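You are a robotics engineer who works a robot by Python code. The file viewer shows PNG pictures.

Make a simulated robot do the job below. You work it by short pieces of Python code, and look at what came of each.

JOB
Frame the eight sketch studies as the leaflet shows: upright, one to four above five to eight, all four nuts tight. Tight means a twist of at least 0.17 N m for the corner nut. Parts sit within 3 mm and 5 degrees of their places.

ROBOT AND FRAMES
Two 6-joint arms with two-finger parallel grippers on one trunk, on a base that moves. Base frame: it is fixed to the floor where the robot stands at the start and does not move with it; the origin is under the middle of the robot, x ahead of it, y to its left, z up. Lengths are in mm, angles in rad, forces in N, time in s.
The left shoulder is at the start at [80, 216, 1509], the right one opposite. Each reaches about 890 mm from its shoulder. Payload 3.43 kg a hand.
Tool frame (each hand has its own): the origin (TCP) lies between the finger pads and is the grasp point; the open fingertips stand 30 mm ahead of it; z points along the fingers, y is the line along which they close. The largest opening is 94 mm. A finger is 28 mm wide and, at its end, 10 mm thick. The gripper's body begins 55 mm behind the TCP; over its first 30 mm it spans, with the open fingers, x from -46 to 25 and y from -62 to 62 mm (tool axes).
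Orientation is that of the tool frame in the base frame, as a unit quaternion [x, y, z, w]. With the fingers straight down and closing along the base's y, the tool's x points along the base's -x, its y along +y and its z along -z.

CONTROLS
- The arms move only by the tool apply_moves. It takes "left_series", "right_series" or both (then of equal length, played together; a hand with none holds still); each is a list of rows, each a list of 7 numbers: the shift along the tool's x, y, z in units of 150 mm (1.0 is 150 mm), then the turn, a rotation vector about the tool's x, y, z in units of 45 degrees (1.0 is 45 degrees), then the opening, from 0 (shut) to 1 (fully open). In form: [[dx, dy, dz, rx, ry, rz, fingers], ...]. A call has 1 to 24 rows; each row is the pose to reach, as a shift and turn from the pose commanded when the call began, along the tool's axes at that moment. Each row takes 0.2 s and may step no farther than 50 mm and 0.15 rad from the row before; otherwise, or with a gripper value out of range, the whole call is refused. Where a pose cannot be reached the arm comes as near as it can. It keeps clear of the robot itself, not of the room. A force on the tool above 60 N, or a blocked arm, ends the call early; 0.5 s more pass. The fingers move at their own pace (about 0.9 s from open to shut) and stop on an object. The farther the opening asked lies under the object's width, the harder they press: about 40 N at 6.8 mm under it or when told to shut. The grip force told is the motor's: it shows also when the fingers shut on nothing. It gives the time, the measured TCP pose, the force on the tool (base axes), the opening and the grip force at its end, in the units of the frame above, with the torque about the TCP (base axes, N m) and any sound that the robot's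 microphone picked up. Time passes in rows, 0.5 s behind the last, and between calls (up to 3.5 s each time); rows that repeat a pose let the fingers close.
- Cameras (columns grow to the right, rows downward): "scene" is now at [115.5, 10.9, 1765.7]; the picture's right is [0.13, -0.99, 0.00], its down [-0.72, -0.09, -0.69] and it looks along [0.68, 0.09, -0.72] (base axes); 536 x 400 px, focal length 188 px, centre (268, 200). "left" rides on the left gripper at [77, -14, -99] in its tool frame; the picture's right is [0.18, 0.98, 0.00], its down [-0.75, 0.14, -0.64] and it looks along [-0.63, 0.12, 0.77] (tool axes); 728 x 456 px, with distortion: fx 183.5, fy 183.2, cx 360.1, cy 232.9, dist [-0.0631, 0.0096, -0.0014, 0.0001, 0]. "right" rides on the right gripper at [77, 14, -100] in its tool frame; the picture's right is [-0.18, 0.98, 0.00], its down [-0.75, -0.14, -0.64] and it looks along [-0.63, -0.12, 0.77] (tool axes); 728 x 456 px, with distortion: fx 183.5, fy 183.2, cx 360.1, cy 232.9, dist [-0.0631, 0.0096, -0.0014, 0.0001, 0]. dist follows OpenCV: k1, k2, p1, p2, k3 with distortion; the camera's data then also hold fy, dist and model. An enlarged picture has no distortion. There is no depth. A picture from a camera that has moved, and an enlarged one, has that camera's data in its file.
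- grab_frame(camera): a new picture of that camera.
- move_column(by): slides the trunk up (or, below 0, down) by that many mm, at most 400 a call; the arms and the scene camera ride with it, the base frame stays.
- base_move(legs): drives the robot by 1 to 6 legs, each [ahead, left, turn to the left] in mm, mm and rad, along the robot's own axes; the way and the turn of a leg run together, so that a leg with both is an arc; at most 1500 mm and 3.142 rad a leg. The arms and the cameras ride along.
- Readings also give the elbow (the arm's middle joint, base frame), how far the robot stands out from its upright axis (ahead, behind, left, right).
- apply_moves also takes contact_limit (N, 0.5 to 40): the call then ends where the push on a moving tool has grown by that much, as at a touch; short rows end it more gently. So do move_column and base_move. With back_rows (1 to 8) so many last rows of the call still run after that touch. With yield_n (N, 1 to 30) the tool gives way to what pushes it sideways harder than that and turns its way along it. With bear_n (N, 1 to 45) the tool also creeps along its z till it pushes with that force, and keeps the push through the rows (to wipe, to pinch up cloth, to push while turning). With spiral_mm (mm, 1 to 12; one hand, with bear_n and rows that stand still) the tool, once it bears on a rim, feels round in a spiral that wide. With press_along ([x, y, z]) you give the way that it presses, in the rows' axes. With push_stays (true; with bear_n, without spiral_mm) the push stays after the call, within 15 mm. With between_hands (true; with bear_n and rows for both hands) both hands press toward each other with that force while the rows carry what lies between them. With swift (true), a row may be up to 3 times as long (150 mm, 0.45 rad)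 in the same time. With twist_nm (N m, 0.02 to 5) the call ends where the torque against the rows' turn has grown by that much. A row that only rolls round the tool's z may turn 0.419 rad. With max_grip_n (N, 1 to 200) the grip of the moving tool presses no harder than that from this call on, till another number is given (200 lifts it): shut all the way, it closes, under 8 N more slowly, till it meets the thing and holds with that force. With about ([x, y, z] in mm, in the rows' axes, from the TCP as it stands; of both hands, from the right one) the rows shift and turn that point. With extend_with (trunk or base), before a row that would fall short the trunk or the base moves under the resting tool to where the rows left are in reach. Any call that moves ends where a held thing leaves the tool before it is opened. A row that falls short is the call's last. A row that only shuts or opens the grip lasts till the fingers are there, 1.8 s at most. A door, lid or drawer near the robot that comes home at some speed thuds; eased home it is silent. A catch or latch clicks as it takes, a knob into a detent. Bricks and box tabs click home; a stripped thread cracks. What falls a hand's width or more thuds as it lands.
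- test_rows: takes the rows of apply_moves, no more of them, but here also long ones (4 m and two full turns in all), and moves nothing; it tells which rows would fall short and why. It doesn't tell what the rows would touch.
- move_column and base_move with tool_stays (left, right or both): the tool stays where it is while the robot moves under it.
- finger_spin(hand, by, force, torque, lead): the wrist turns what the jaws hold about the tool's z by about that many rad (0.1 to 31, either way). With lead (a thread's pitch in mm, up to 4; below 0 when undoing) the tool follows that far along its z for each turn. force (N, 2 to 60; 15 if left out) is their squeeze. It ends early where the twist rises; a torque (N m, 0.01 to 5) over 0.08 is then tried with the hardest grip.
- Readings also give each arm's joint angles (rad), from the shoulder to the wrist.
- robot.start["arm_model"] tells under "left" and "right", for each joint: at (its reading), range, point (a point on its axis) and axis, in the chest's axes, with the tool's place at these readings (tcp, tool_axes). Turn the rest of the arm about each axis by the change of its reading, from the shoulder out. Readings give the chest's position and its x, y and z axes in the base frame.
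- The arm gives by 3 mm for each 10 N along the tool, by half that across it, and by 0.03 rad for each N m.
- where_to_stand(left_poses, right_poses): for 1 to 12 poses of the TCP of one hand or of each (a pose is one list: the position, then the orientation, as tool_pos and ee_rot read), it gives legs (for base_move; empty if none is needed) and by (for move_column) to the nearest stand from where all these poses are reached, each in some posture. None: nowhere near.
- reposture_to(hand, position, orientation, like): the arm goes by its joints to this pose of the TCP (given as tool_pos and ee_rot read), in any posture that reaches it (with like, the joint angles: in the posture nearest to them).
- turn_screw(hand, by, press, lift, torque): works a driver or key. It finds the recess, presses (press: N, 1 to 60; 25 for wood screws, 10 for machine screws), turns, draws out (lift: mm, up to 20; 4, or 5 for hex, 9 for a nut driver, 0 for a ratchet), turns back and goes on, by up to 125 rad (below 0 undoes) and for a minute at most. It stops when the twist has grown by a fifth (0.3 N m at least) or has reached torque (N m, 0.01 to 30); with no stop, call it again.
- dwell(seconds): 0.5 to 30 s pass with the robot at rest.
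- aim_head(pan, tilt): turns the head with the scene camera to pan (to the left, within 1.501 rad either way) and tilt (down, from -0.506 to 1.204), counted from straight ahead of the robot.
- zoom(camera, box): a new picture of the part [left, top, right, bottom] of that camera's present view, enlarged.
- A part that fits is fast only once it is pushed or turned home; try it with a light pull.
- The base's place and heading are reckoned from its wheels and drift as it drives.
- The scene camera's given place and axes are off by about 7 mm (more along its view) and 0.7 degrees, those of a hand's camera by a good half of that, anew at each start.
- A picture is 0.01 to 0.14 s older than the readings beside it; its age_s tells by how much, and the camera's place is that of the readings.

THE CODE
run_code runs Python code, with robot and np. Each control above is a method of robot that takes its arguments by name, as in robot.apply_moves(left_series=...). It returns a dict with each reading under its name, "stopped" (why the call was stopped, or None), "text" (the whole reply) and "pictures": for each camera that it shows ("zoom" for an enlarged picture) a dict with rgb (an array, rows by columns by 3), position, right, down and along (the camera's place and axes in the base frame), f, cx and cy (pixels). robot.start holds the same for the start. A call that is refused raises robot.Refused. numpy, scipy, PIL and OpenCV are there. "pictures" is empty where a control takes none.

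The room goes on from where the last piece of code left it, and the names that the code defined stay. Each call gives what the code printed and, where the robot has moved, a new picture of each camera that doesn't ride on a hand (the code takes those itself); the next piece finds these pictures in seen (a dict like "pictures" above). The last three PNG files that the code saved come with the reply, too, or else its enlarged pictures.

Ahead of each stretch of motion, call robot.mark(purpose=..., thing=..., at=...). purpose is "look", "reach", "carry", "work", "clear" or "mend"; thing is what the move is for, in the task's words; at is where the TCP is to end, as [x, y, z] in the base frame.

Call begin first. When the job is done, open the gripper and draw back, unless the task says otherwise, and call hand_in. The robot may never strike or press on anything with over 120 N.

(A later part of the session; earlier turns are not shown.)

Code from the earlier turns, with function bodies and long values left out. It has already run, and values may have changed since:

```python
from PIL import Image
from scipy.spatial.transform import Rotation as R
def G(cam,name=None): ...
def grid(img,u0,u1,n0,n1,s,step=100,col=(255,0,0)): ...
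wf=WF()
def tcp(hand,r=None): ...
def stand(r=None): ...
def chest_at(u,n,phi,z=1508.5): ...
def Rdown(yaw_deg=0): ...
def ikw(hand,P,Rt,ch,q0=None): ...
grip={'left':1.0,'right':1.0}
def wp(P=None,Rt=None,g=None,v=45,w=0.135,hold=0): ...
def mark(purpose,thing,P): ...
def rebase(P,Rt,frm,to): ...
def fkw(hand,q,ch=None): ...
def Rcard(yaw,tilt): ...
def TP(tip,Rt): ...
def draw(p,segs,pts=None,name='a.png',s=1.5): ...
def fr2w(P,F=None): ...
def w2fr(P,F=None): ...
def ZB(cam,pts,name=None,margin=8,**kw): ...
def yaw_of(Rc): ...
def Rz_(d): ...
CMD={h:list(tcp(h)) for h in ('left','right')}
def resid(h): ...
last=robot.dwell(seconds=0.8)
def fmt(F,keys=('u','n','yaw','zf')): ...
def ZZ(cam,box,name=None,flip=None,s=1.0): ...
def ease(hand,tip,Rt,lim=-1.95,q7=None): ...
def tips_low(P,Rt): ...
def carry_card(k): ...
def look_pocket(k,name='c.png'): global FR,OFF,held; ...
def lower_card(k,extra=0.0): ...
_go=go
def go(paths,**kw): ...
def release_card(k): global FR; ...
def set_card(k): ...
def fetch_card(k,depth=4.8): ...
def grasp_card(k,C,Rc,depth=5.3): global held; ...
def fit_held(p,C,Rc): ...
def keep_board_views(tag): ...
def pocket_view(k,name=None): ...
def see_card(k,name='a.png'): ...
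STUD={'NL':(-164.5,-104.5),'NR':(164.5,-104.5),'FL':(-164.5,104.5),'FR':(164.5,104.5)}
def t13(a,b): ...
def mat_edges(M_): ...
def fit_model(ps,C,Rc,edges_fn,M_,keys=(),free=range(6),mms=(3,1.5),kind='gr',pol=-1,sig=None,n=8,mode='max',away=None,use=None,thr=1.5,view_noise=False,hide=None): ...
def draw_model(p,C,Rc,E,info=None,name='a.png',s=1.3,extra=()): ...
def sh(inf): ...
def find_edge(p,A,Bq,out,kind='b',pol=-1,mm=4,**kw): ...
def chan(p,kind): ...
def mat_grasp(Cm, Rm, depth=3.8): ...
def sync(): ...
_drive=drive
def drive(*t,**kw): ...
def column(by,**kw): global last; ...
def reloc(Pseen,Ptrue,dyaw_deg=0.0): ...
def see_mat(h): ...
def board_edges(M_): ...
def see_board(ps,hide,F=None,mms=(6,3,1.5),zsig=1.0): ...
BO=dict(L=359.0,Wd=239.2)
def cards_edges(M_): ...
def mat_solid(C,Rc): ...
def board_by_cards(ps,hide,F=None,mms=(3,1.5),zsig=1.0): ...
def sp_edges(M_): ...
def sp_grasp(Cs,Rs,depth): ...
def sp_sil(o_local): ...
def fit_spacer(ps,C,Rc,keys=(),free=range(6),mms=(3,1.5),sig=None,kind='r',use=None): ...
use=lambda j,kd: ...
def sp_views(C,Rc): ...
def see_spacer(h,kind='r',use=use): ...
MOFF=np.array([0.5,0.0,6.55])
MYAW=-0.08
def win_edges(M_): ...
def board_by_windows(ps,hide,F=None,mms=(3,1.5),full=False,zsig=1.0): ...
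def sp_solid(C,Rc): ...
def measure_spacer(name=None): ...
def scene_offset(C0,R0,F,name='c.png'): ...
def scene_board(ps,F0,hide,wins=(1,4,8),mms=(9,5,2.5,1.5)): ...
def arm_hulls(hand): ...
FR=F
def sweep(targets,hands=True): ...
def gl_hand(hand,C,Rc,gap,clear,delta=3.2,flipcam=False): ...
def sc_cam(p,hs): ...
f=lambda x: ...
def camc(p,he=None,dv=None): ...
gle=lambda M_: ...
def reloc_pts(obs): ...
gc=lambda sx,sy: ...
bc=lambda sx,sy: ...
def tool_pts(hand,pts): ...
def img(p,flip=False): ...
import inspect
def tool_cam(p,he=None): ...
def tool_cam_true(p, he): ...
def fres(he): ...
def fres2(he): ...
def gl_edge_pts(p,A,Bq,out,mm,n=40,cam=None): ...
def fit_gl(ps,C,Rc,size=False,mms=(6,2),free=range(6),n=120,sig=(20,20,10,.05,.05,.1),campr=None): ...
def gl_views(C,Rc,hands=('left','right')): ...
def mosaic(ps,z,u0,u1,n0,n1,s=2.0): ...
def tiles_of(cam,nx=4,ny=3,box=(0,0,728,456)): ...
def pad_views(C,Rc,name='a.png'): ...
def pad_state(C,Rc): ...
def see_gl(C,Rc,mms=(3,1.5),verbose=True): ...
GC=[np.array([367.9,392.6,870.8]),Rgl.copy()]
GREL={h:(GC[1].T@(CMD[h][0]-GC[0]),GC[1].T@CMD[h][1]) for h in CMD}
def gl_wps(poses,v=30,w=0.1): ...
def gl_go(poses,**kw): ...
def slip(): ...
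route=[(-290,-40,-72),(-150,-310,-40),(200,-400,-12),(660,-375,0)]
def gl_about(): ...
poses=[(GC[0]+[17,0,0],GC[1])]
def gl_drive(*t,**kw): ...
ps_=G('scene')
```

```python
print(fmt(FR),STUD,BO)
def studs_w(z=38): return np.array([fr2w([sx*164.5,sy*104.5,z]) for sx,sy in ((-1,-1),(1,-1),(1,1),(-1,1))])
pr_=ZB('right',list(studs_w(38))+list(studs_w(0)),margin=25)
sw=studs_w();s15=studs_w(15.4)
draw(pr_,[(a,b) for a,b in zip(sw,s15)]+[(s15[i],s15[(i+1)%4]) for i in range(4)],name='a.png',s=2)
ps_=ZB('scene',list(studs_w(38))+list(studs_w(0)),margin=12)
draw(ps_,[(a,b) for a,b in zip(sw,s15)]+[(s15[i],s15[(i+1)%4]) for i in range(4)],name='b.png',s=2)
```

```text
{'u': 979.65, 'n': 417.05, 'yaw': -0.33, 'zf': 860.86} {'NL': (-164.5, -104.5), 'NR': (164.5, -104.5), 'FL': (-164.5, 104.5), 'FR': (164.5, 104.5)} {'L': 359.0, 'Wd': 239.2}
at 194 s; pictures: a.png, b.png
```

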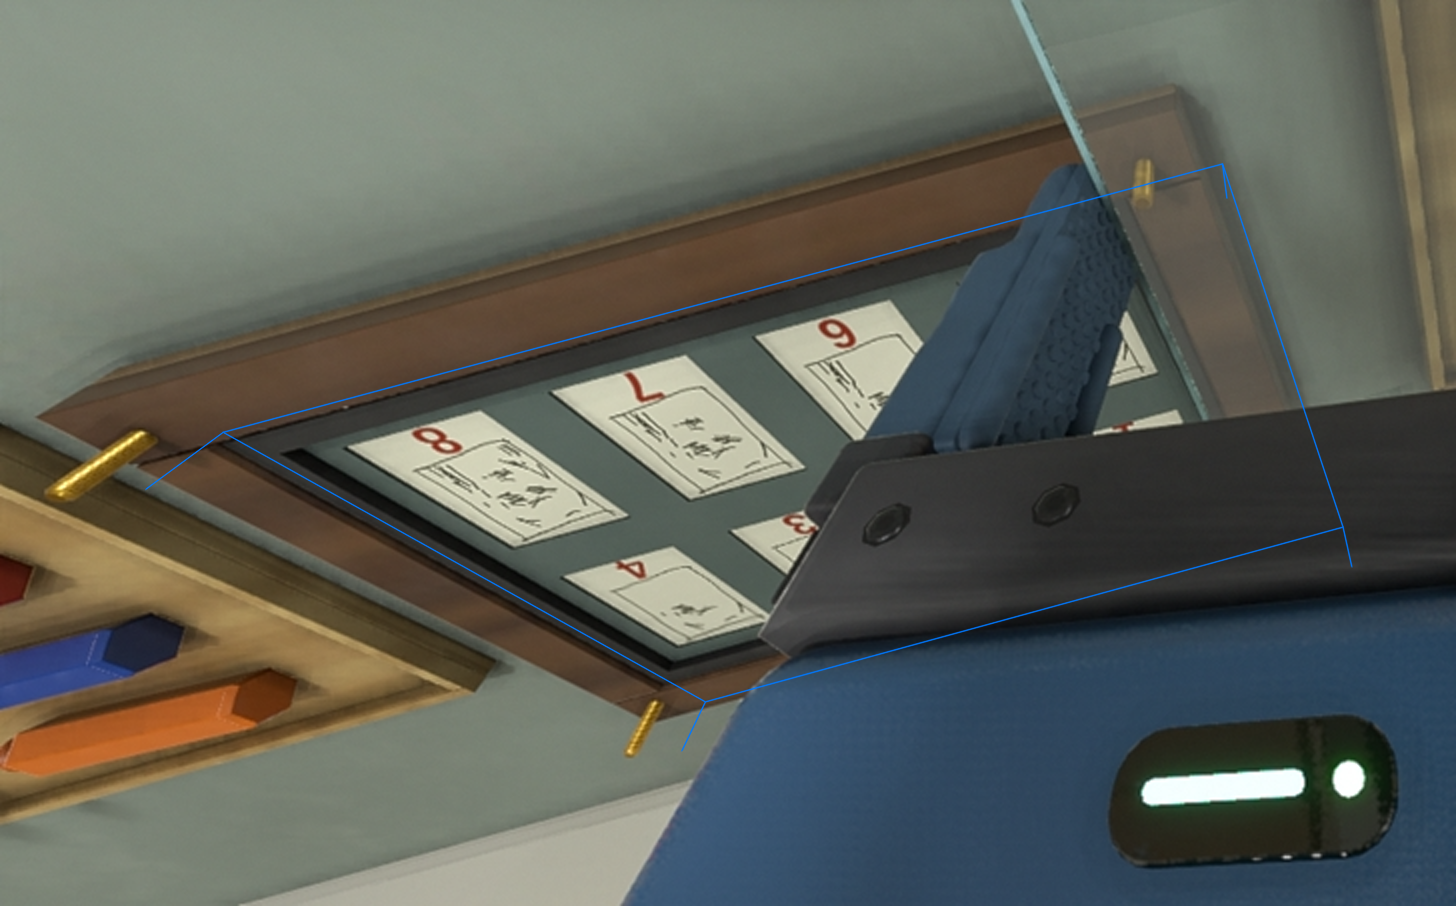

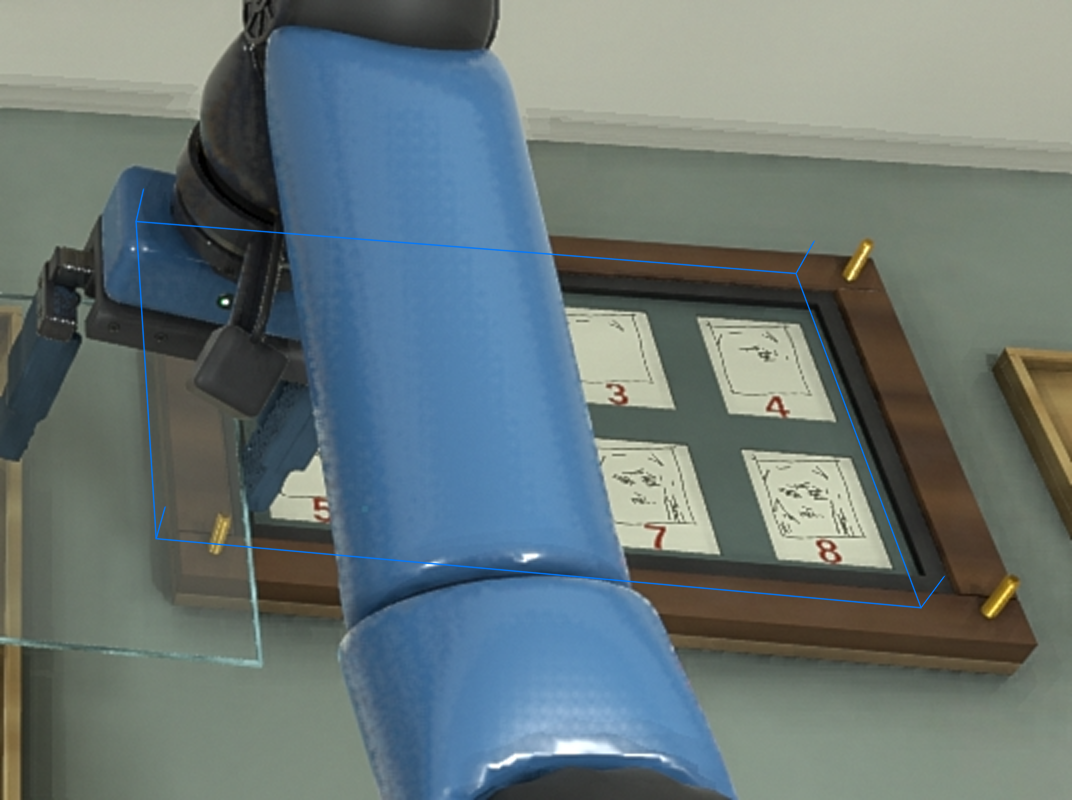

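```python
def reloc_keep(obs):
    O0,R0=wf.O.copy(),wf.R.copy();reloc_pts(obs)
    T=lambda P:wf.R.T@(O0+R0@np.array(P)-wf.O);Rd=wf.R.T@R0
    GC[0],GC[1]=T(GC[0]),Rd@GC[1]
reloc_keep([(pr_,(57,493),2,sw[1]),(pr_,(630,752),2,sw[2]),(pr_,(1143,203),2,sw[0])])
print(GC[0],yaw_of(GC[1]),tcp('left')[0],tcp('right')[0])
C_,R_,_=see_gl(*GC)
st=stand();rel=Rz_(-np.degrees(st[2]))@(C_-[st[0],st[1],0]);print('plate rel',rel,yaw_of(R_)-np.degrees(st[2]))
```

```text
shift [-19.5   7.4] turn -0.02 resid [1.7 4.1 4.5]
stand [ 650.346 -398.417   -0.016] -0.900290119333276
[661.174 290.498 955.   ] 179.09970988066672 [544.954 294.276 985.3  ] [772.724 291.538 984.9  ]
left [659.7  292.48 954.27] [ 0.08 -0.2   0.16] 0.13 3 190
right [659.52 293.   954.17] [ 0.1  -0.02  0.17] 0.168 0 204
left tip corners (out, along, above underside) [[0.2, -14.1, -2.9], [0.0, 13.9, -3.0]]
right tip corners (out, along, above underside) [[-1.1, -13.8, -3.8], [-1.1, 14.2, -3.7]]
plate rel [ -1.597 691.218 954.221] 180.16634622762328
at 194 s; pictures: 935_zoom.png, 937_zoom.png, 939_zoom.png
```

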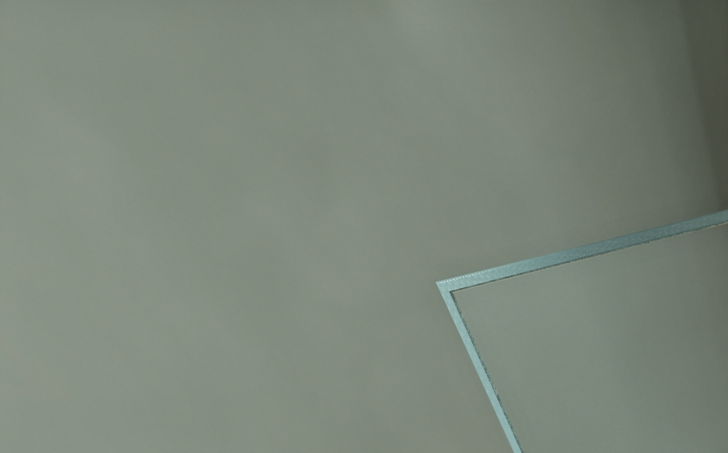

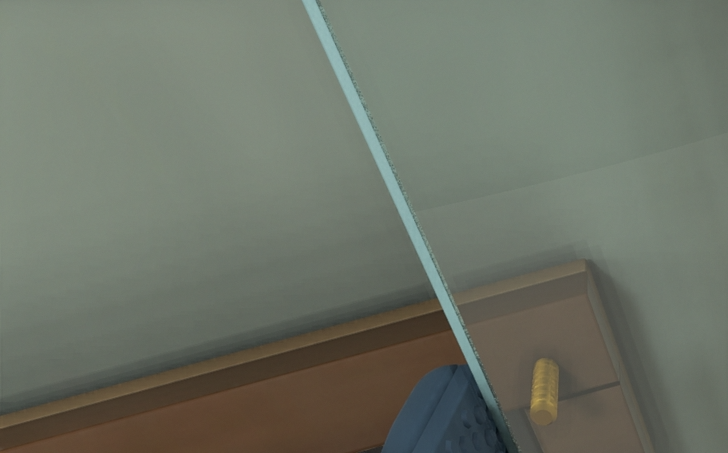

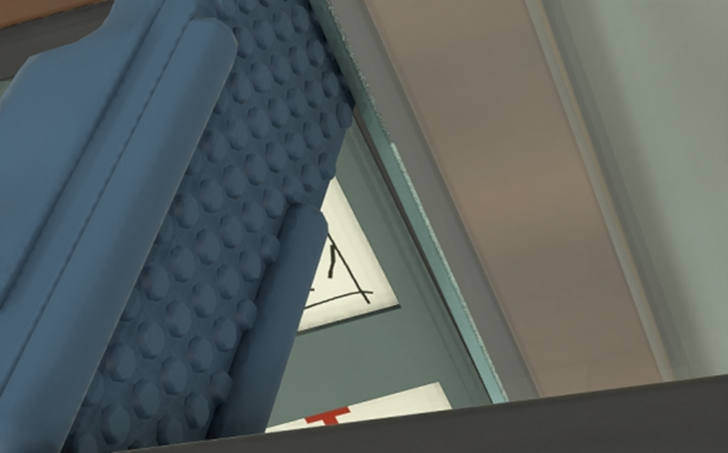

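```python
mark('carry','glazing',[FR['u']-113,FR['n'],985])
gl_drive((FR['u']+1.6-6.0,FR['n']-691.2,-0.5));print(last['stopped'],last.get('sound'));slip()
ims=[]
for h in ('left','right'):
    p=G(h);ims.append(np.asarray(p['rgb']).astype(np.uint8)[::-1,::-1])
Image.fromarray(np.vstack(ims)).resize((1092,1368),Image.LANCZOS).save('hands.png')
```

```text
left P [840.8 410.5 984.7] z [ 0.174  0.001 -0.985] x [ 0.009 -1.     0.001] F [-3.8 -0.  -0.5] T [-0.03  0.09  0.  ] gap 90.1 grip 1.7
right P [1069.3  412.   984.7] z [-0.169 -0.    -0.986] x [ 0.001 -1.    -0.   ] F [2.8 1.  0.4] T [-0.01 -0.07  0.03] gap 90.3 grip 1.5
  t 207.7 stand [ 956.788 -280.071    0.003] chest z 1351.3 ['stops so far: 1', "stopped in leg 1: the robot was blocked (the scanner: something stands in the base's way); the commanded pose is now the measured one"] 
resid left [-6.2  2.3 -1.3]
resid right [ 6.8  3.2 -1.3]
stopped in leg 1: the robot was blocked (the scanner: something stands in the base's way); the commanded pose is now the measured one None
[('left', 32, 'top edge at tool z', np.float64(23.73), 'slope deg', np.float64(-1.38)), ('right', 3, 'top edge at tool z', np.float64(24.18), 'slope deg', np.float64(-0.58))]
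at 208 s; pictures: scene, hands.png
```

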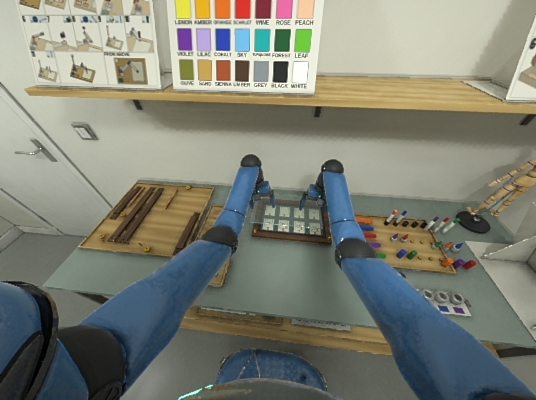

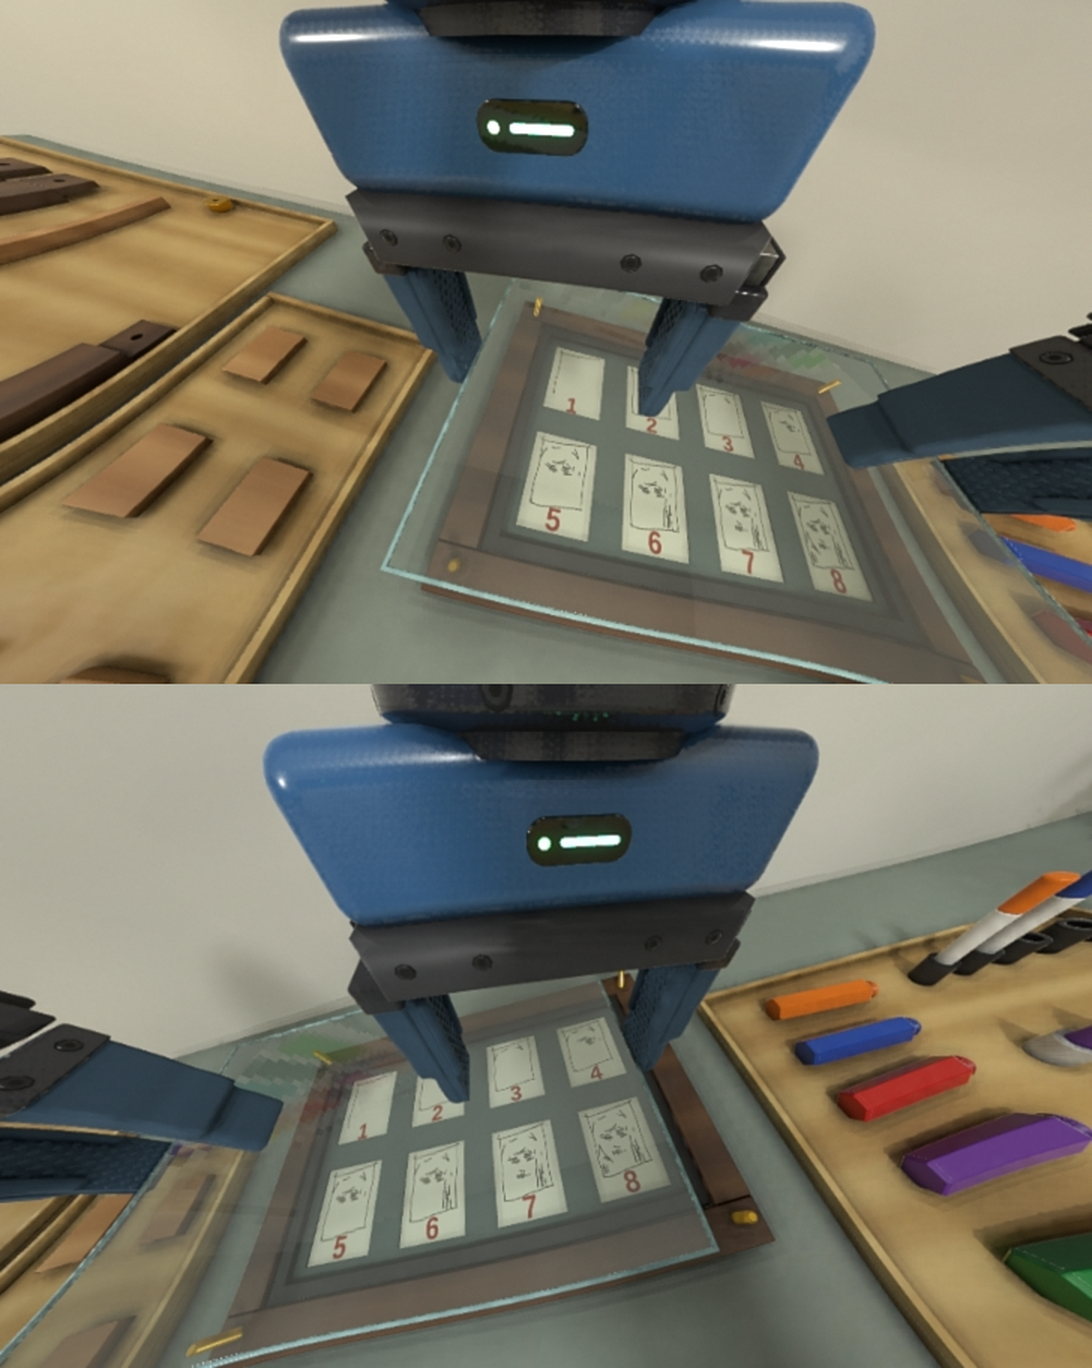

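```python
print(last['text'][:900])
sync()
for h,s_ in (('left',1),('right',-1)): CMD[h][0]=CMD[h][0]+[s_*1.4,0,0]
C_,R_,_o=see_gl(*GC);GC[0],GC[1]=C_.copy(),R_.copy()
for h in CMD: GREL[h]=(GC[1].T@(CMD[h][0]-GC[0]),GC[1].T@CMD[h][1])
print(C_,yaw_of(R_))
def board_views(h,F=None,nx=3,ny=2):
    ps=[]
    for i in range(nx):
        for j in range(ny):
            xs=np.linspace(-180,180,nx+1)[i:i+2];ys=np.linspace(-120,120,ny+1)[j:j+2]
            try: ps.append(ZB(h,[fr2w([x,y,10],F) for x in xs for y in ys],margin=3))
            except Exception as e: pass
    return ps
bv={h:board_views(h) for h in ('left','right')}
Fh={}
for h in bv:
    F,inf=board_by_windows(bv[h],None,mms=(9,6,3,1.5),zsig=2);Fh[h]=F;print(h,fmt(F),inf['n'],inf['med'],inf['bad'])
p=ZB('left',[fr2w([x,y,10]) for x in (-180,100) for y in (-120,120)],margin=3);draw_model(p,fr2w(MOFF,Fh['left']),Rz_(Fh['left']['yaw']+MYAW),win_edges({}),name='a.png',s=1.8)
```

```text
time: 207.7
left_tool_pos: [1367.4, 78.9, 984.7]
left_ee_rot: [-0.473, 0.877, -0.077, 0.041]
left_wrist_force: [-3.2, 2.1, -0.5]
left_ft_torque: [0.03, 0.09, 0.0]
left_finger_gap: 90.1
left_grip_force: 1.7
left_joint angles: [-0.106, 0.855, 0.0, 0.976, 0.178, -1.808, 0.157]
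left_elbow: [1135.3, -145.6, 1138.5]
right_tool_pos: [1558.0, -47.1, 984.7]
right_ee_rot: [-0.469, 0.879, 0.075, -0.04]
right_wrist_force: [2.9, -0.7, 0.4]
right_ft_torque: [-0.05, -0.05, 0.03]
right_finger_gap: 90.3
right_grip_force: 1.5
right_joint angles: [-0.11, 0.862, 0.0, 0.965, 0.175, -1.806, 0.152]
right_elbow: [1441.0, -346.4, 1142.5]
trunk travel left (down, up): [-682.0, 158.0]
robot x, y, heading: [1078.9, -559.1, 0.983]
stands out: [739.0, 396.0, 334.0, 363.0]
chest position: [1079.5, -558.5, 1351.3]
chest axes: [[0.5568, 0.8306, -0.0006], [-0.8306, 0.5568, 0.0], [0.0003, 0.0005, 1.0]]
head pan, tilt: [0.
left [955.75 410.02 953.25] [-0.42 -0.19 -0.21] 0.08 2 156
right [955.26 411.47 953.87] [-0.6   0.18 -0.12] 0.073 0 166
left tip corners (out, along, above underside) [[-0.1, -14.0, -2.3], [-0.4, 14.0, -2.5]]
right tip corners (out, along, above underside) [[-0.9, -14.5, -2.7], [-0.9, 13.5, -3.0]]
[955.504 410.742 953.557] -179.97668617400856
left {'u': 985.42, 'n': 422.63, 'yaw': 0.08, 'zf': 860.37} 364 0.18 4
right {'u': 984.08, 'n': 424.06, 'yaw': 0.12, 'zf': 860.66} 314 0.31 0
at 208 s; pictures: a.png
```

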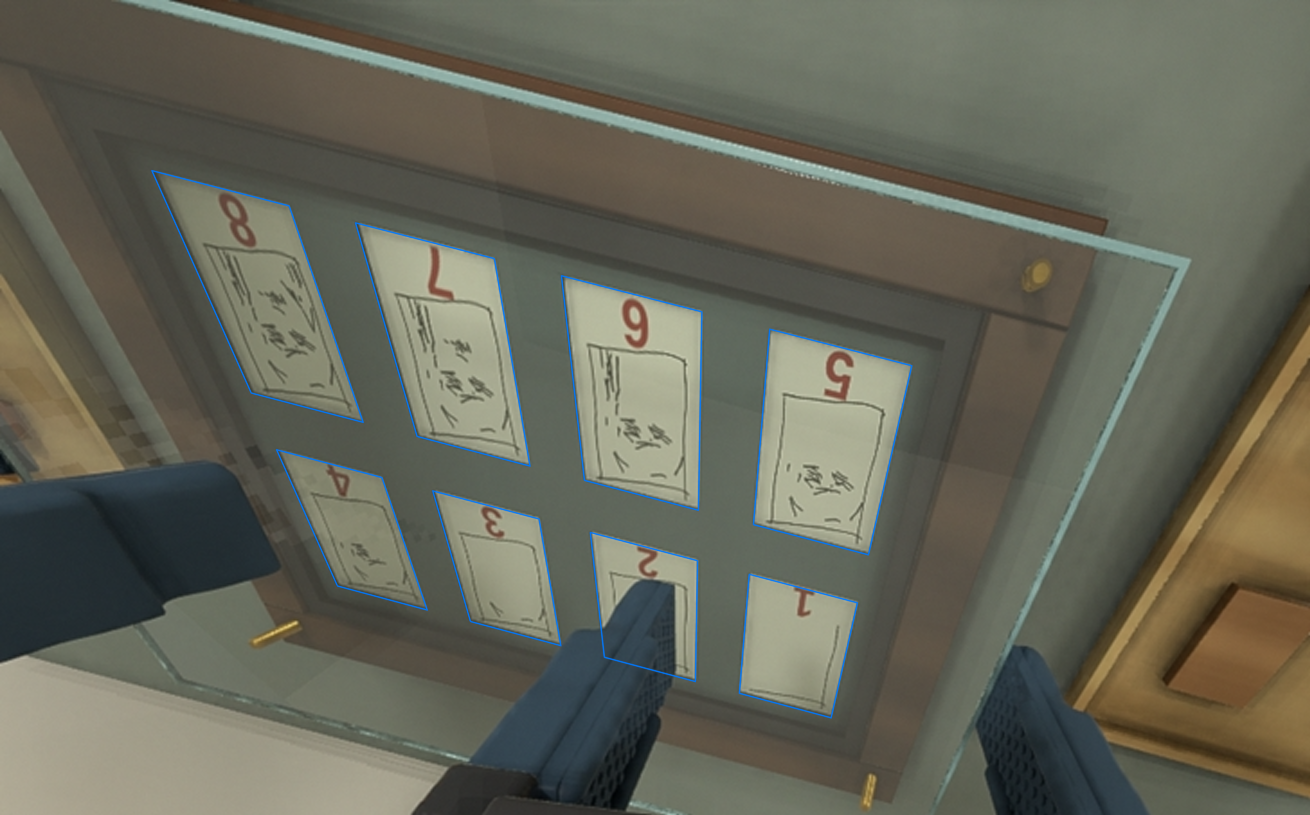

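```python
def reloc_board(F):
    O0,R0=wf.O.copy(),wf.R.copy();reloc(np.array([F['u'],F['n']]),np.array([FR['u'],FR['n']]),FR['yaw']-F['yaw'])
    T=lambda P:wf.R.T@(O0+R0@np.array(P)-wf.O);Rd=wf.R.T@R0
    GC[0],GC[1]=T(GC[0]),Rd@GC[1];print('stand',stand()[:2].round(1),round(np.degrees(stand()[2]),2))
Fm={k:(Fh['left'][k]+Fh['right'][k])/2 for k in ('u','n','yaw','zf')};reloc_board(Fm)
Rgoal=Rz_(180+FR['yaw'])
poses=[(GC[0],GC[1],4.6,3),(fr2w([-2,-1,72]),Rgoal,4.6,22),(fr2w([0,0,55]),Rgoal,4.6,18),(fr2w([0,0,31]),Rgoal,4.6,12)]
gl_go(poses,dry=True)
mark('carry','glazing',gl_wps(poses)['left'][-1]['P'])
gl_go(poses,settle=2)
def gl_vs_board():
    C_,R_,o=see_gl(*GC);res={}
    for h in ('left','right'):
        F,inf=board_by_windows(board_views(h),None,mms=(4,2,1.5),zsig=2)
        C,Rc=o[h];Rb=Rz_(F['yaw']);d=w2fr(C,F);rv=R.from_matrix(Rb.T@Rc@Rz_(180)).as_rotvec(degrees=True)
        print(h,'board',fmt(F),inf['n'],inf['med'],'| plate in board',d.round(2),rv.round(2));res[h]=(d,rv,F)
    return res
gb=gl_vs_board();slip()
```

```text
stand [ 946.4 -286.1] -0.24
left 8 rows; ik err 0.0 end q [-0.16  0.92  0.    0.66  0.17 -1.54  0.17] min q6 -1.81 min q4 0.66 q7 0.16 0.18 elbow low [ 766.   91. 1141.]
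right 8 rows; ik err 0.0 end q [-0.07  0.89  0.    0.71  0.17 -1.58  0.07] min q6 -1.8 min q4 0.71 q7 0.07 0.16 elbow low [1131.   90. 1143.]
every row is in reach
left P [866.4 418.  922.8] z [ 0.157  0.006 -0.988] x [ 0.004 -1.    -0.006] F [-12.1   0.3  -0.5] T [-0.03  0.4  -0.05] gap 91.2 grip 6.1
right P [1091.6  417.7  924.4] z [-0.156  0.005 -0.988] x [-0.008 -1.    -0.004] F [12.2  0.3 -0.4] T [ 0.01 -0.36  0.09] gap 91.5 grip 6.0
  t 209.9 stand [ 946.45  -286.139   -0.004] chest z 1351.3 ['stops so far: 1'] 
  resid left [-4.6  0.8 -0.2] [-0.002  0.017  0.001] 10 rows
  resid right [4.2 0.3 1.4] [-0.005 -0.014 -0.003] 10 rows
squeeze [12.1, -12.2] down [-0.5, -0.4]
left [979.89 416.86 892.06] [-0.23 -0.23  0.02] 0.093 3 214
right [978.93 417.4  892.87] [-0.32 -0.08  0.17] 0.092 3 224
left tip corners (out, along, above underside) [[-0.4, -14.4, -2.3], [-0.6, 13.6, -2.6]]
right tip corners (out, along, above underside) [[-1.1, -14.6, -2.3], [-1.2, 13.4, -2.6]]
left board {'u': 980.3, 'n': 417.0, 'yaw': -0.36, 'zf': 860.19} 265 0.09 | plate in board [-0.4  -0.14 31.87] [-0.23 -0.23  0.05]
right board {'u': 979.19, 'n': 417.46, 'yaw': -0.27, 'zf': 861.21} 258 0.35 | plate in board [-0.26 -0.07 31.66] [-0.32 -0.08  0.11]
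[('left', 34, 'top edge at tool z', np.float64(23.12), 'slope deg', np.float64(-1.7)), ('right', 28, 'top edge at tool z', np.float64(23.81), 'slope deg', np.float64(-1.1))]
at 210 s; pictures: scene, 1107_zoom.png, 1109_zoom.png, 1111_zoom.png
```

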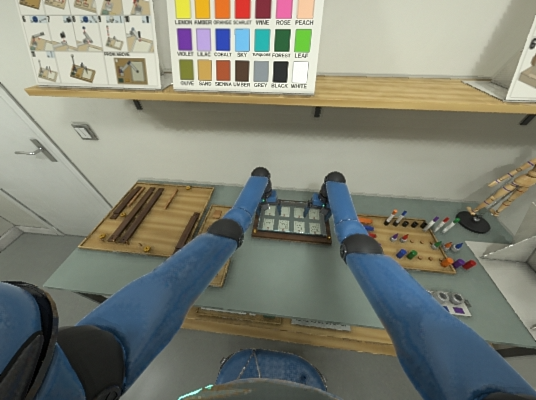

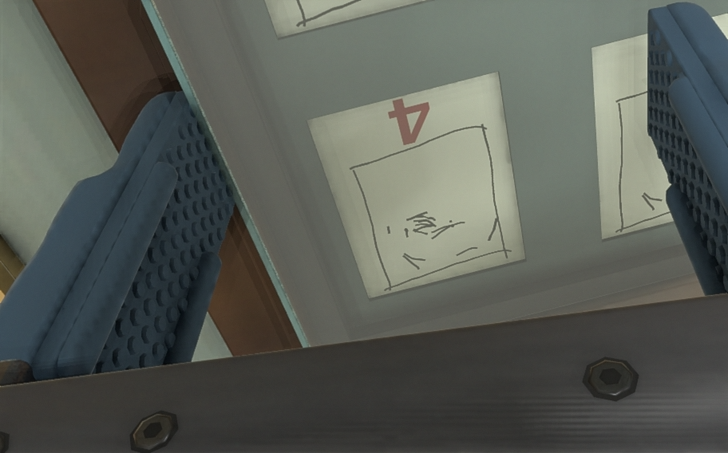

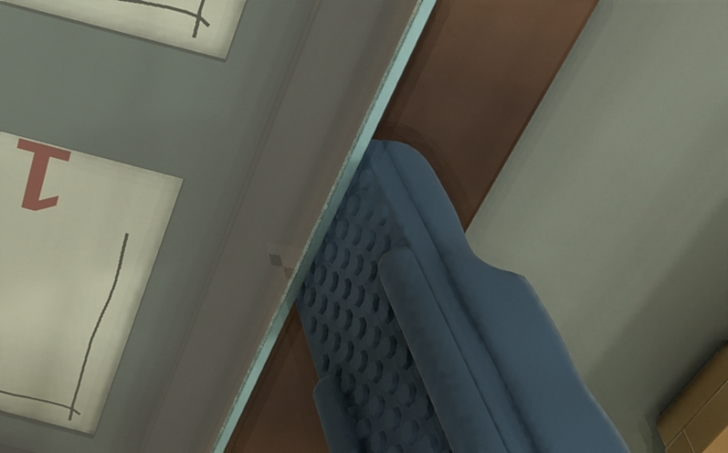

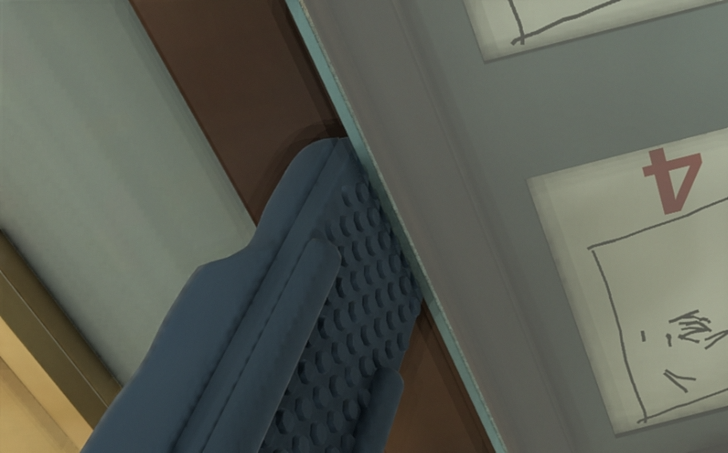

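```python
C1=GC[0]+[0.3,0.1,-8.6];R1_=Rz_(-0.08)@GC[1]
W_=gl_wps([(C1,R1_,0,5),(C1,R1_,-4.5,4),(C1,R1_,-8.0,2.5)])
mark('carry','glazing',W_['left'][-1]['P'])
_go(W_,settle=1);print(last.get('sound'))
C_,R_,o=see_gl(fr2w([0,0,15]),GC[1])
for h in ('left','right'):
    F,inf=board_by_windows(board_views(h),None,mms=(4,2,1.5),zsig=2)
    C,Rc=o[h];d=w2fr(C,F);rv=R.from_matrix(Rz_(F['yaw']).T@Rc@Rz_(180)).as_rotvec(degrees=True)
    print(h,'board',fmt(F),inf['n'],inf['med'],'| plate in board',d.round(2),rv.round(2))
ims=[np.asarray(ZB(h,[fr2w([s_*x,y,10]) for x in (60,185) for y in (-120,120)],margin=3)['rgb']).astype(np.uint8)[::-1,::-1] for h,s_ in (('left',-1),('right',1))]
Hh=max(x.shape[0] for x in ims);Image.fromarray(np.hstack([np.pad(x,((0,Hh-x.shape[0]),(0,0),(0,0))) for x in ims])).save('a.png')
```

```text
left P [862.7 419.3 915.9] z [ 0.176  0.007 -0.984] x [ 0.003 -1.    -0.007] F [-0.1  0.4  0.6] T [-0.05  0.    0.01] gap 89.9 grip 0.1
right P [1095.8  418.3  915.9] z [-0.173  0.008 -0.985] x [-0.009 -1.    -0.006] F [-0.  -0.1  1.4] T [-0.   -0.01  0.02] gap 89.9 grip 0.0
  t 211.5 stand [ 946.45  -286.139   -0.004] chest z 1351.3 ['stops so far: 1'] 
  resid left [-0.6  1.8  1.5] [-0.001 -0.002  0.001] 7 rows
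  resid right [0.1 1.  1.5] [-0.003  0.003 -0.002] 7 rows
None
left [980.39 416.88 875.1 ] [-0.02  0.06 -0.08] 0.201 30 283
right [980.06 418.25 875.09] [-0.08  0.23  0.02] 0.148 9 352
left tip corners (out, along, above underside) [[2.5, -15.4, 6.3], [2.2, 12.6, 6.1]]
right tip corners (out, along, above underside) [[0.5, -14.7, 7.2], [0.4, 13.3, 7.0]]
left board {'u': 980.06, 'n': 417.3, 'yaw': -0.35, 'zf': 861.38} 264 0.2 | plate in board [ 0.34 -0.42 13.72] [-0.02  0.06 -0.06]
right board {'u': 979.21, 'n': 418.82, 'yaw': -0.41, 'zf': 861.23} 257 0.66 | plate in board [ 0.85 -0.56 13.86] [-0.08  0.23  0.11]
at 212 s; pictures: scene, a.png
```

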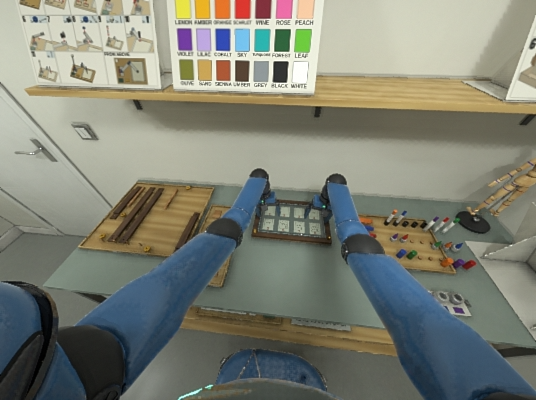

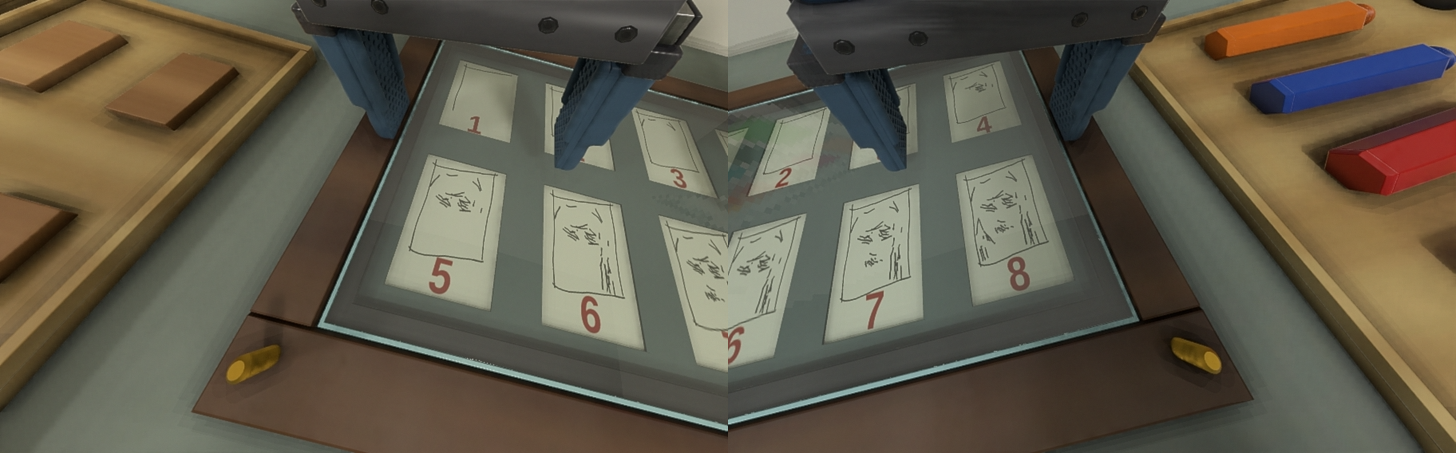

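```python
tv=[ZB('scene',[[u,n,860] for u in us for n in ns],margin=3) for us in ((30,290),(280,560)) for ns in ((150,400),(380,630))]
im=mosaic(tv,868,20,560,140,640,2.0);Image.fromarray(grid(im,20,560,140,640,2.0,step=20)).save('a.png')
p=ZB('left',[[u,n,860] for u in (470,540) for n in (180,430)],'b.png',margin=3,flip=True,s=1.5)
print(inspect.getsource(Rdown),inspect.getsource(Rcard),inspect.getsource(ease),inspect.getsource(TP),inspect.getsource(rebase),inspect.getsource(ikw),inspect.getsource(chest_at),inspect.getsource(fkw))
```

```text
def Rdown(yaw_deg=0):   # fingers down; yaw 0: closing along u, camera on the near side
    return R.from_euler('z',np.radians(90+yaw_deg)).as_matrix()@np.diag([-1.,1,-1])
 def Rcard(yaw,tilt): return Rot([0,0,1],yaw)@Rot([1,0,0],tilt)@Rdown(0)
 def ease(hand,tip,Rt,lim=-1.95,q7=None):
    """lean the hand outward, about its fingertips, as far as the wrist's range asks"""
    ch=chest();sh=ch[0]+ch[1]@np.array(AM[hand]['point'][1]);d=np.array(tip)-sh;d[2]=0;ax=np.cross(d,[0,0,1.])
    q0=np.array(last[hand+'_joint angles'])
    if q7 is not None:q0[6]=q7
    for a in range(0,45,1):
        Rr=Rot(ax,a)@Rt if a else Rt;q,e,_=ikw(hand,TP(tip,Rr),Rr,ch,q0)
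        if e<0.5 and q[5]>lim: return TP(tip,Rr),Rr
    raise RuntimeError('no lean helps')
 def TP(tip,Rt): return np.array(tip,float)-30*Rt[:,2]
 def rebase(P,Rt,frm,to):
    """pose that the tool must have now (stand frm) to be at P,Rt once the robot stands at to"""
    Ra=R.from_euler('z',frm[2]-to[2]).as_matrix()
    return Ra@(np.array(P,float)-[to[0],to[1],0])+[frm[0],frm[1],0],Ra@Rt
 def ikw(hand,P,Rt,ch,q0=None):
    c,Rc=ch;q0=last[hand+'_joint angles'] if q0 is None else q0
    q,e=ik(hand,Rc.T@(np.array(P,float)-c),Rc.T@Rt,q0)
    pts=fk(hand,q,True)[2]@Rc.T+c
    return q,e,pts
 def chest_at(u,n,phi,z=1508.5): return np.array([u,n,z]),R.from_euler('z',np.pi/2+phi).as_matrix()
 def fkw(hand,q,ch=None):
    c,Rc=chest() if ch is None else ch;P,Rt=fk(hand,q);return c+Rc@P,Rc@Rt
at 212 s; pictures: a.png, b.png
```

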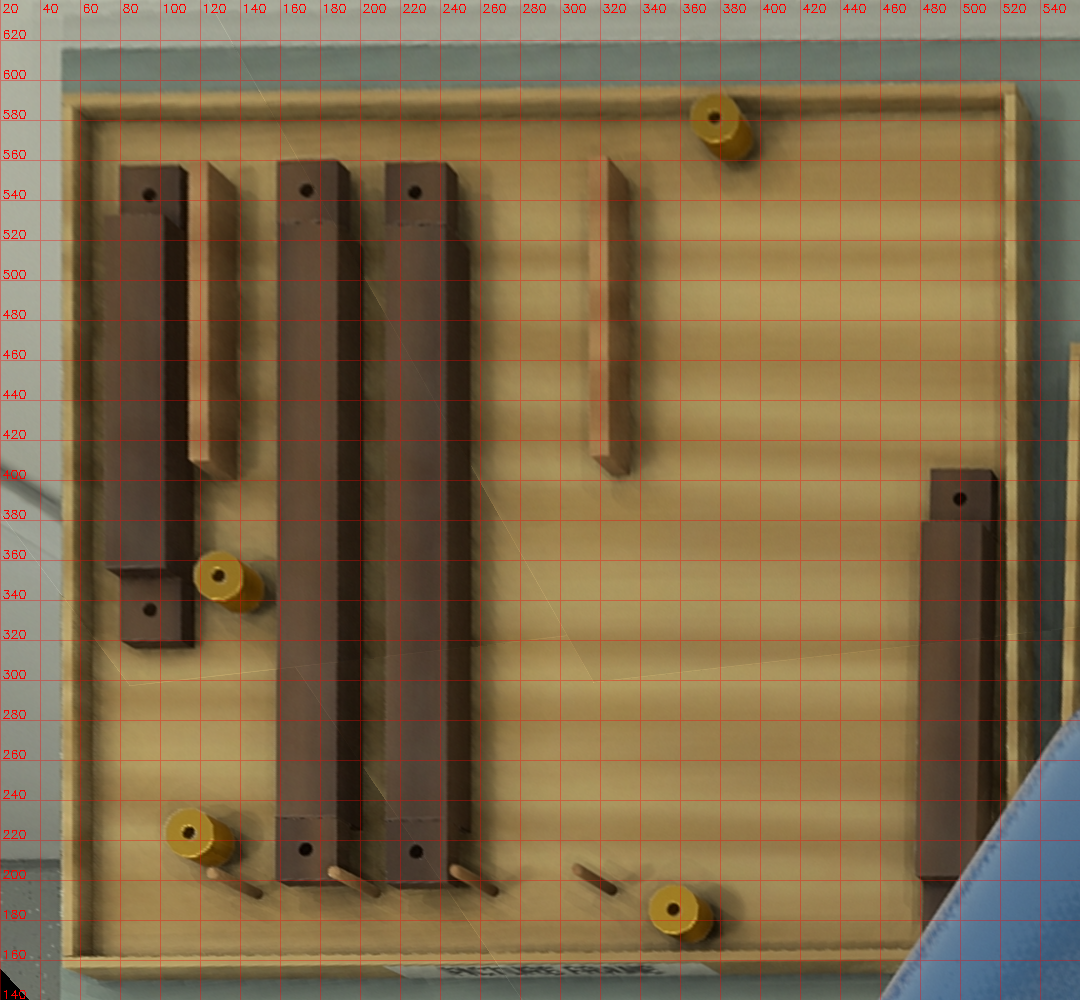

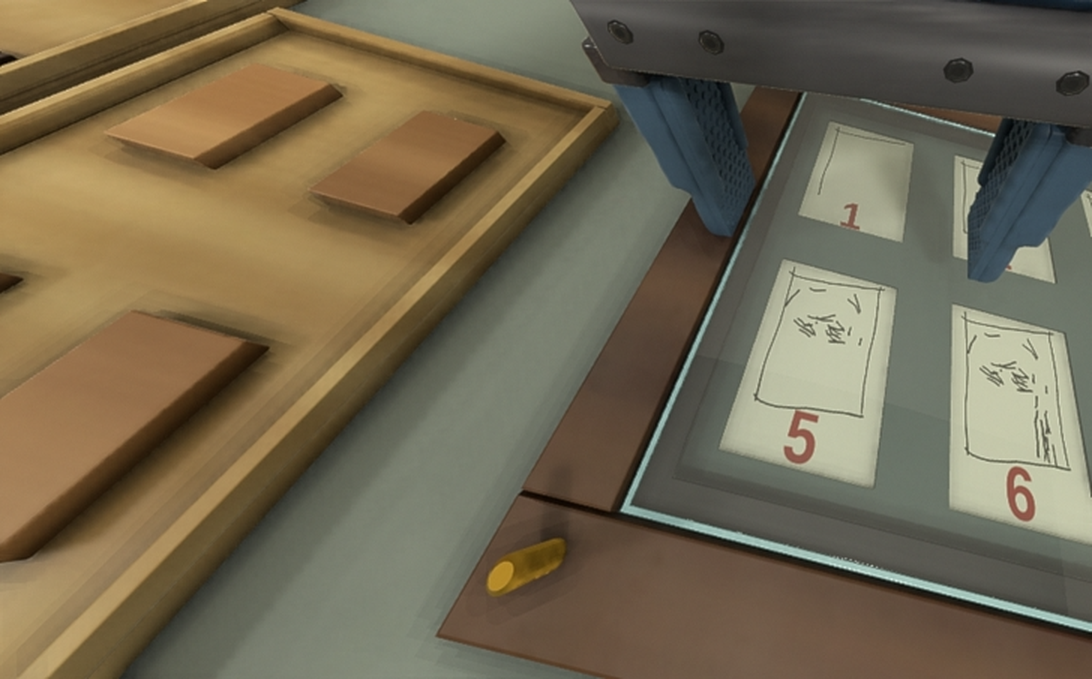

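```python
sync();st=stand().copy();S6=np.array([297,-300,0.])
hov={'left':[97,383,925],'right':[503,288,925]}
paths={}
for h in hov:
    P,Rt=rebase(TP(hov[h],Rdown(0)),Rdown(0),st,S6)
    up=CMD[h][0]+[0,0,30]+0.12*(P-CMD[h][0])*[1,1,0]
    paths[h]=[wp(up,CMD[h][1],grip[h],v=25),wp(P,Rt,0.55,v=40)];print(h,P.round(1))
go(paths,dry=True)
mark('clear','glazing',paths['left'][-1]['P']);go(paths)
mark('reach','short rails',TP(hov['left'],Rdown(0)));drive((S6[0],S6[1],0))
ims=[np.asarray(G(h)['rgb']).astype(np.uint8)[::-1,::-1] for h in ('left','right')]
Image.fromarray(np.vstack(ims)).resize((1092,1368),Image.LANCZOS).save('hands.png')
```

```text
left [749.3 397.7 955. ]
right [1154.9  301.   955. ]
left 6 rows; ik err 0.0 end q [-0.02  0.8   0.    1.   -0.   -1.8   0.03] min q6 -1.8 min q4 0.65 q7 0.03 0.15 elbow low [ 740.   80. 1124.]
right 6 rows; ik err 6.9 end q [-0.02  0.5   0.    1.53 -0.   -2.01  0.02] min q6 -2.01 min q4 0.73 q7 0.02 0.08 elbow low [1160.    0. 1052.]
right hand would fall short: row 6 (row 6: joint 5 at its end (1 is at the shoulder); short by 8.0 mm and 0.017 rad; the last pose is in reach with the trunk moved by 50.0 mm; with extend_with the robot looks for a place from which the rows are in reach)
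left 6 rows; ik err 0.0 end q [-0.02  0.8   0.    1.   -0.   -1.8   0.03] min q6 -1.8 min q4 0.65 q7 0.03 0.15 elbow low [ 740.   80. 1124.]
right 6 rows; ik err 6.9 end q [-0.02  0.5   0.    1.53 -0.   -2.01  0.02] min q6 -2.01 min q4 0.73 q7 0.02 0.08 elbow low [1160.    0. 1052.]
Traceback (most recent call last):
  File "code134", line 9, in <module>
    mark('clear','glazing',paths['left'][-1]['P']);go(paths)
                                                   ~~^^^^^^^
  File "code66", line 3, in go
    r=_go(paths,**kw)
  File "code63", line 16, in go
    check(pl);raise RuntimeError('path not reachable')
              ^^^^^^^^^^^^^^^^^^^^^^^^^^^^^^^^^^^^^^^^
RuntimeError: path not reachable
at 212 s; pictures: scene
```

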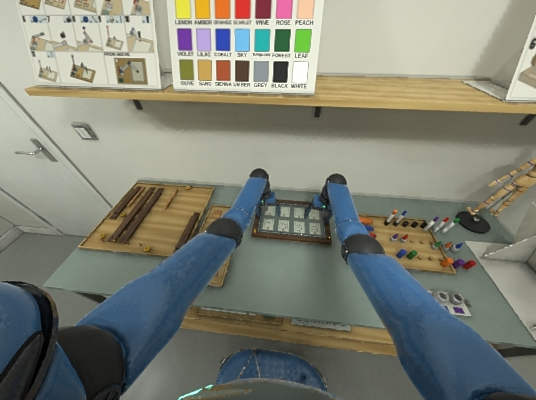

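```python
hov={'left':[97,383,925],'right':[503,315,925]}
paths={}
for h in hov:
    P,Rt=rebase(TP(hov[h],Rdown(0)),Rdown(0),st,S6)
    up=CMD[h][0]+[0,0,30]+0.12*(P-CMD[h][0])*[1,1,0]
    paths[h]=[wp(up,CMD[h][1],grip[h],v=25),wp(P,Rt,0.55,v=40)];print(h,P.round(1))
mark('clear','glazing',paths['left'][-1]['P']);go(paths)
mark('reach','short rails',TP(hov['left'],Rdown(0)));drive((S6[0],S6[1],0))
def both(name='hands.png'):
    ims=[np.asarray(G(h)['rgb']).astype(np.uint8)[::-1,::-1] for h in ('left','right')]
    Image.fromarray(np.vstack(ims)).resize((1092,1368),Image.LANCZOS).save(name)
both()
```

```text
left [749.3 397.7 955. ]
right [1155.  328.  955.]
left P [749.5 395.7 953.1] z [-0.001  0.003 -1.   ] x [-0.006 -1.    -0.003] F [ 0.3 -0.6 -0.1] T [-0.02  0.03  0.02] gap 51.6 grip 0.1
right P [1157.   326.7  955.1] z [-0.005  0.007 -1.   ] x [-0.002 -1.    -0.007] F [0.5 0.1 0.2] T [-0.05 -0.01 -0.01] gap 51.7 grip 0.1
  t 213.2 stand [ 946.45  -286.139   -0.004] chest z 1351.3 ['stops so far: 1'] 
  resid left [ 0.2 -2.  -1.9] [ 0.003  0.001 -0.002] 6 rows
  resid right [ 2.  -1.3  0.1] [0.007 0.005 0.002] 6 rows
left P [ 87.3 382.6 954.1] z [-0.002  0.001 -1.   ] x [ 0.01  -1.    -0.001] F [ 0.5 -0.4  0.6] T [0.01 0.02 0.  ] gap 51.6 grip 0.1
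right P [494.  318.9 954.2] z [-0.006  0.006 -1.   ] x [ 0.012 -1.    -0.006] F [0.2 0.1 0.3] T [ 0.01  0.01 -0.03] gap 51.7 grip 0.0
  t 217.2 stand [ 288.781 -294.665    0.004] chest z 1351.2 ['stops so far: 1']
at 217 s; pictures: scene, hands.png
```

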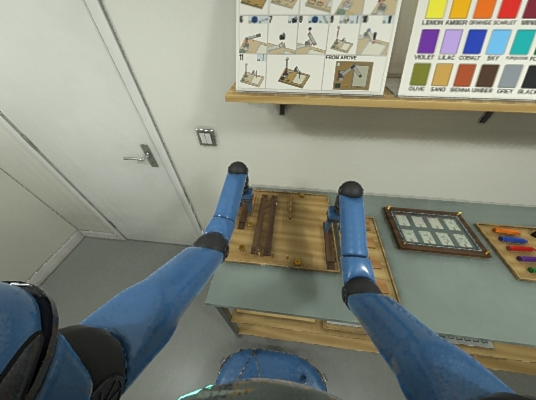

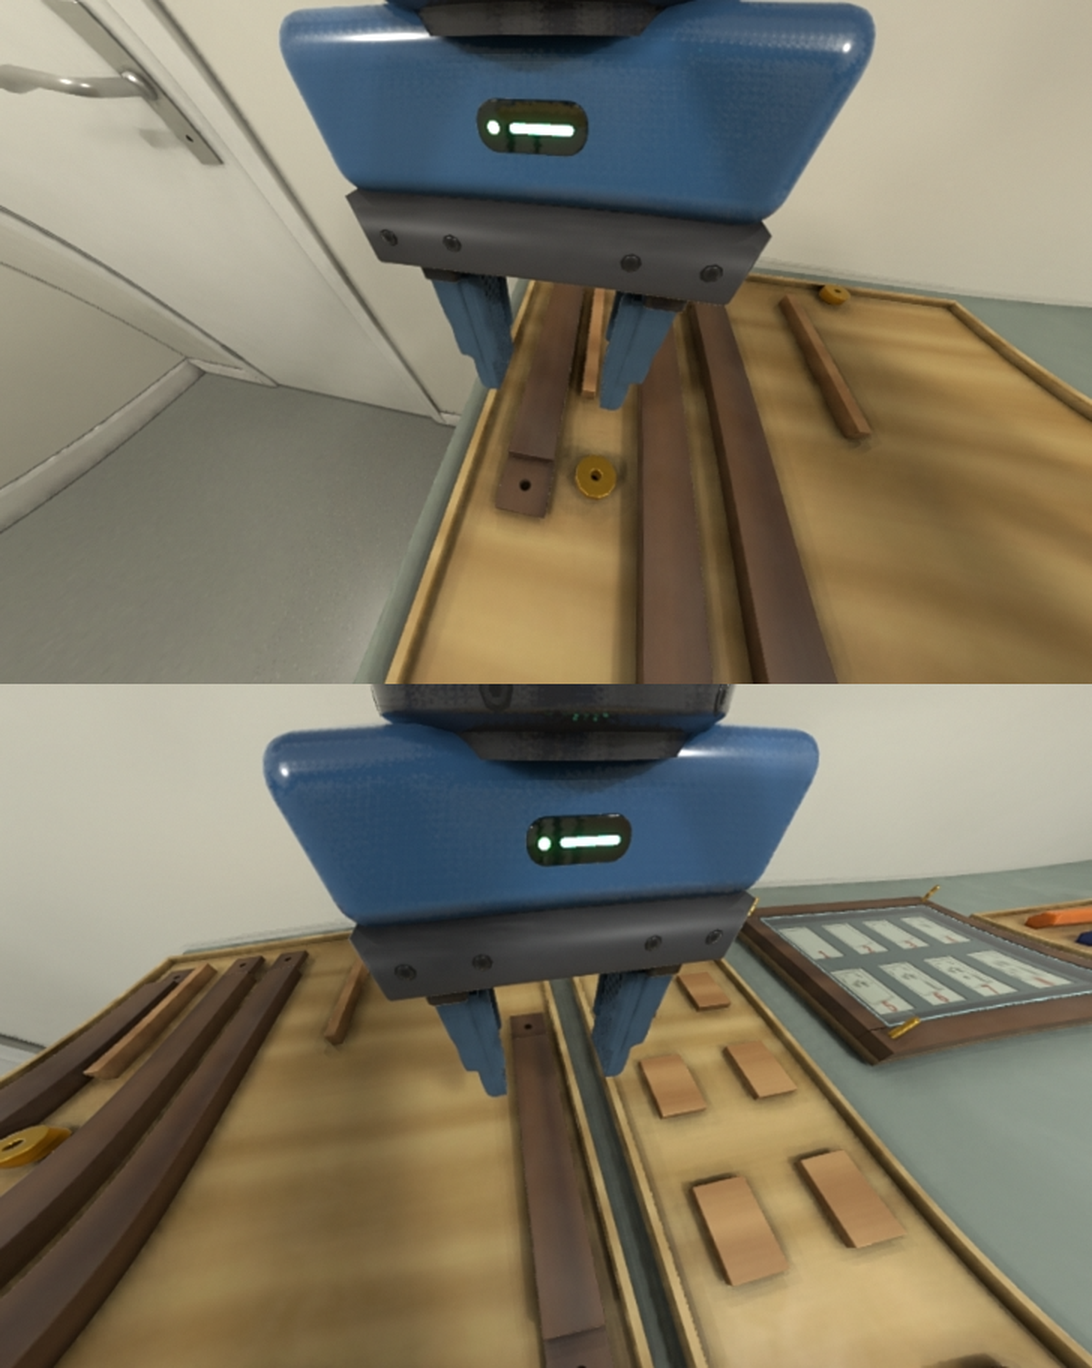

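```python
def sheet(ps,name='a.png',cols=2,flip=True):
    ims=[np.asarray(p['rgb']).astype(np.uint8) for p in ps]
    ims=[np.pad(x,((0,max(0,456-x.shape[0])),(0,max(0,728-x.shape[1])),(0,0)))[:456,:728] for x in ims]
    while len(ims)%cols: ims.append(np.zeros_like(ims[0]))
    Image.fromarray(np.vstack([np.hstack(ims[i:i+cols]) for i in range(0,len(ims),cols)])).save(name)
def ZF(cam,box,**kw):
    """box in the flipped 1.5x overview picture"""
    l,t,r_,b=[x/1.5 for x in box];return ZZ(cam,[728-r_,456-b,728-l,456-t],**kw)
zz=[ZF('left',[460,420,660,545]),ZF('left',[470,275,680,406]),ZF('right',[480,1290-684,660,1368-684]),ZF('right',[440,990-684,630,1108-684]),ZF('right',[140,930-684,330,1048-684]),ZF('right',[0,1060-684,190,1178-684])]
sheet(zz)
```

```text
at 217 s; pictures: a.png
```

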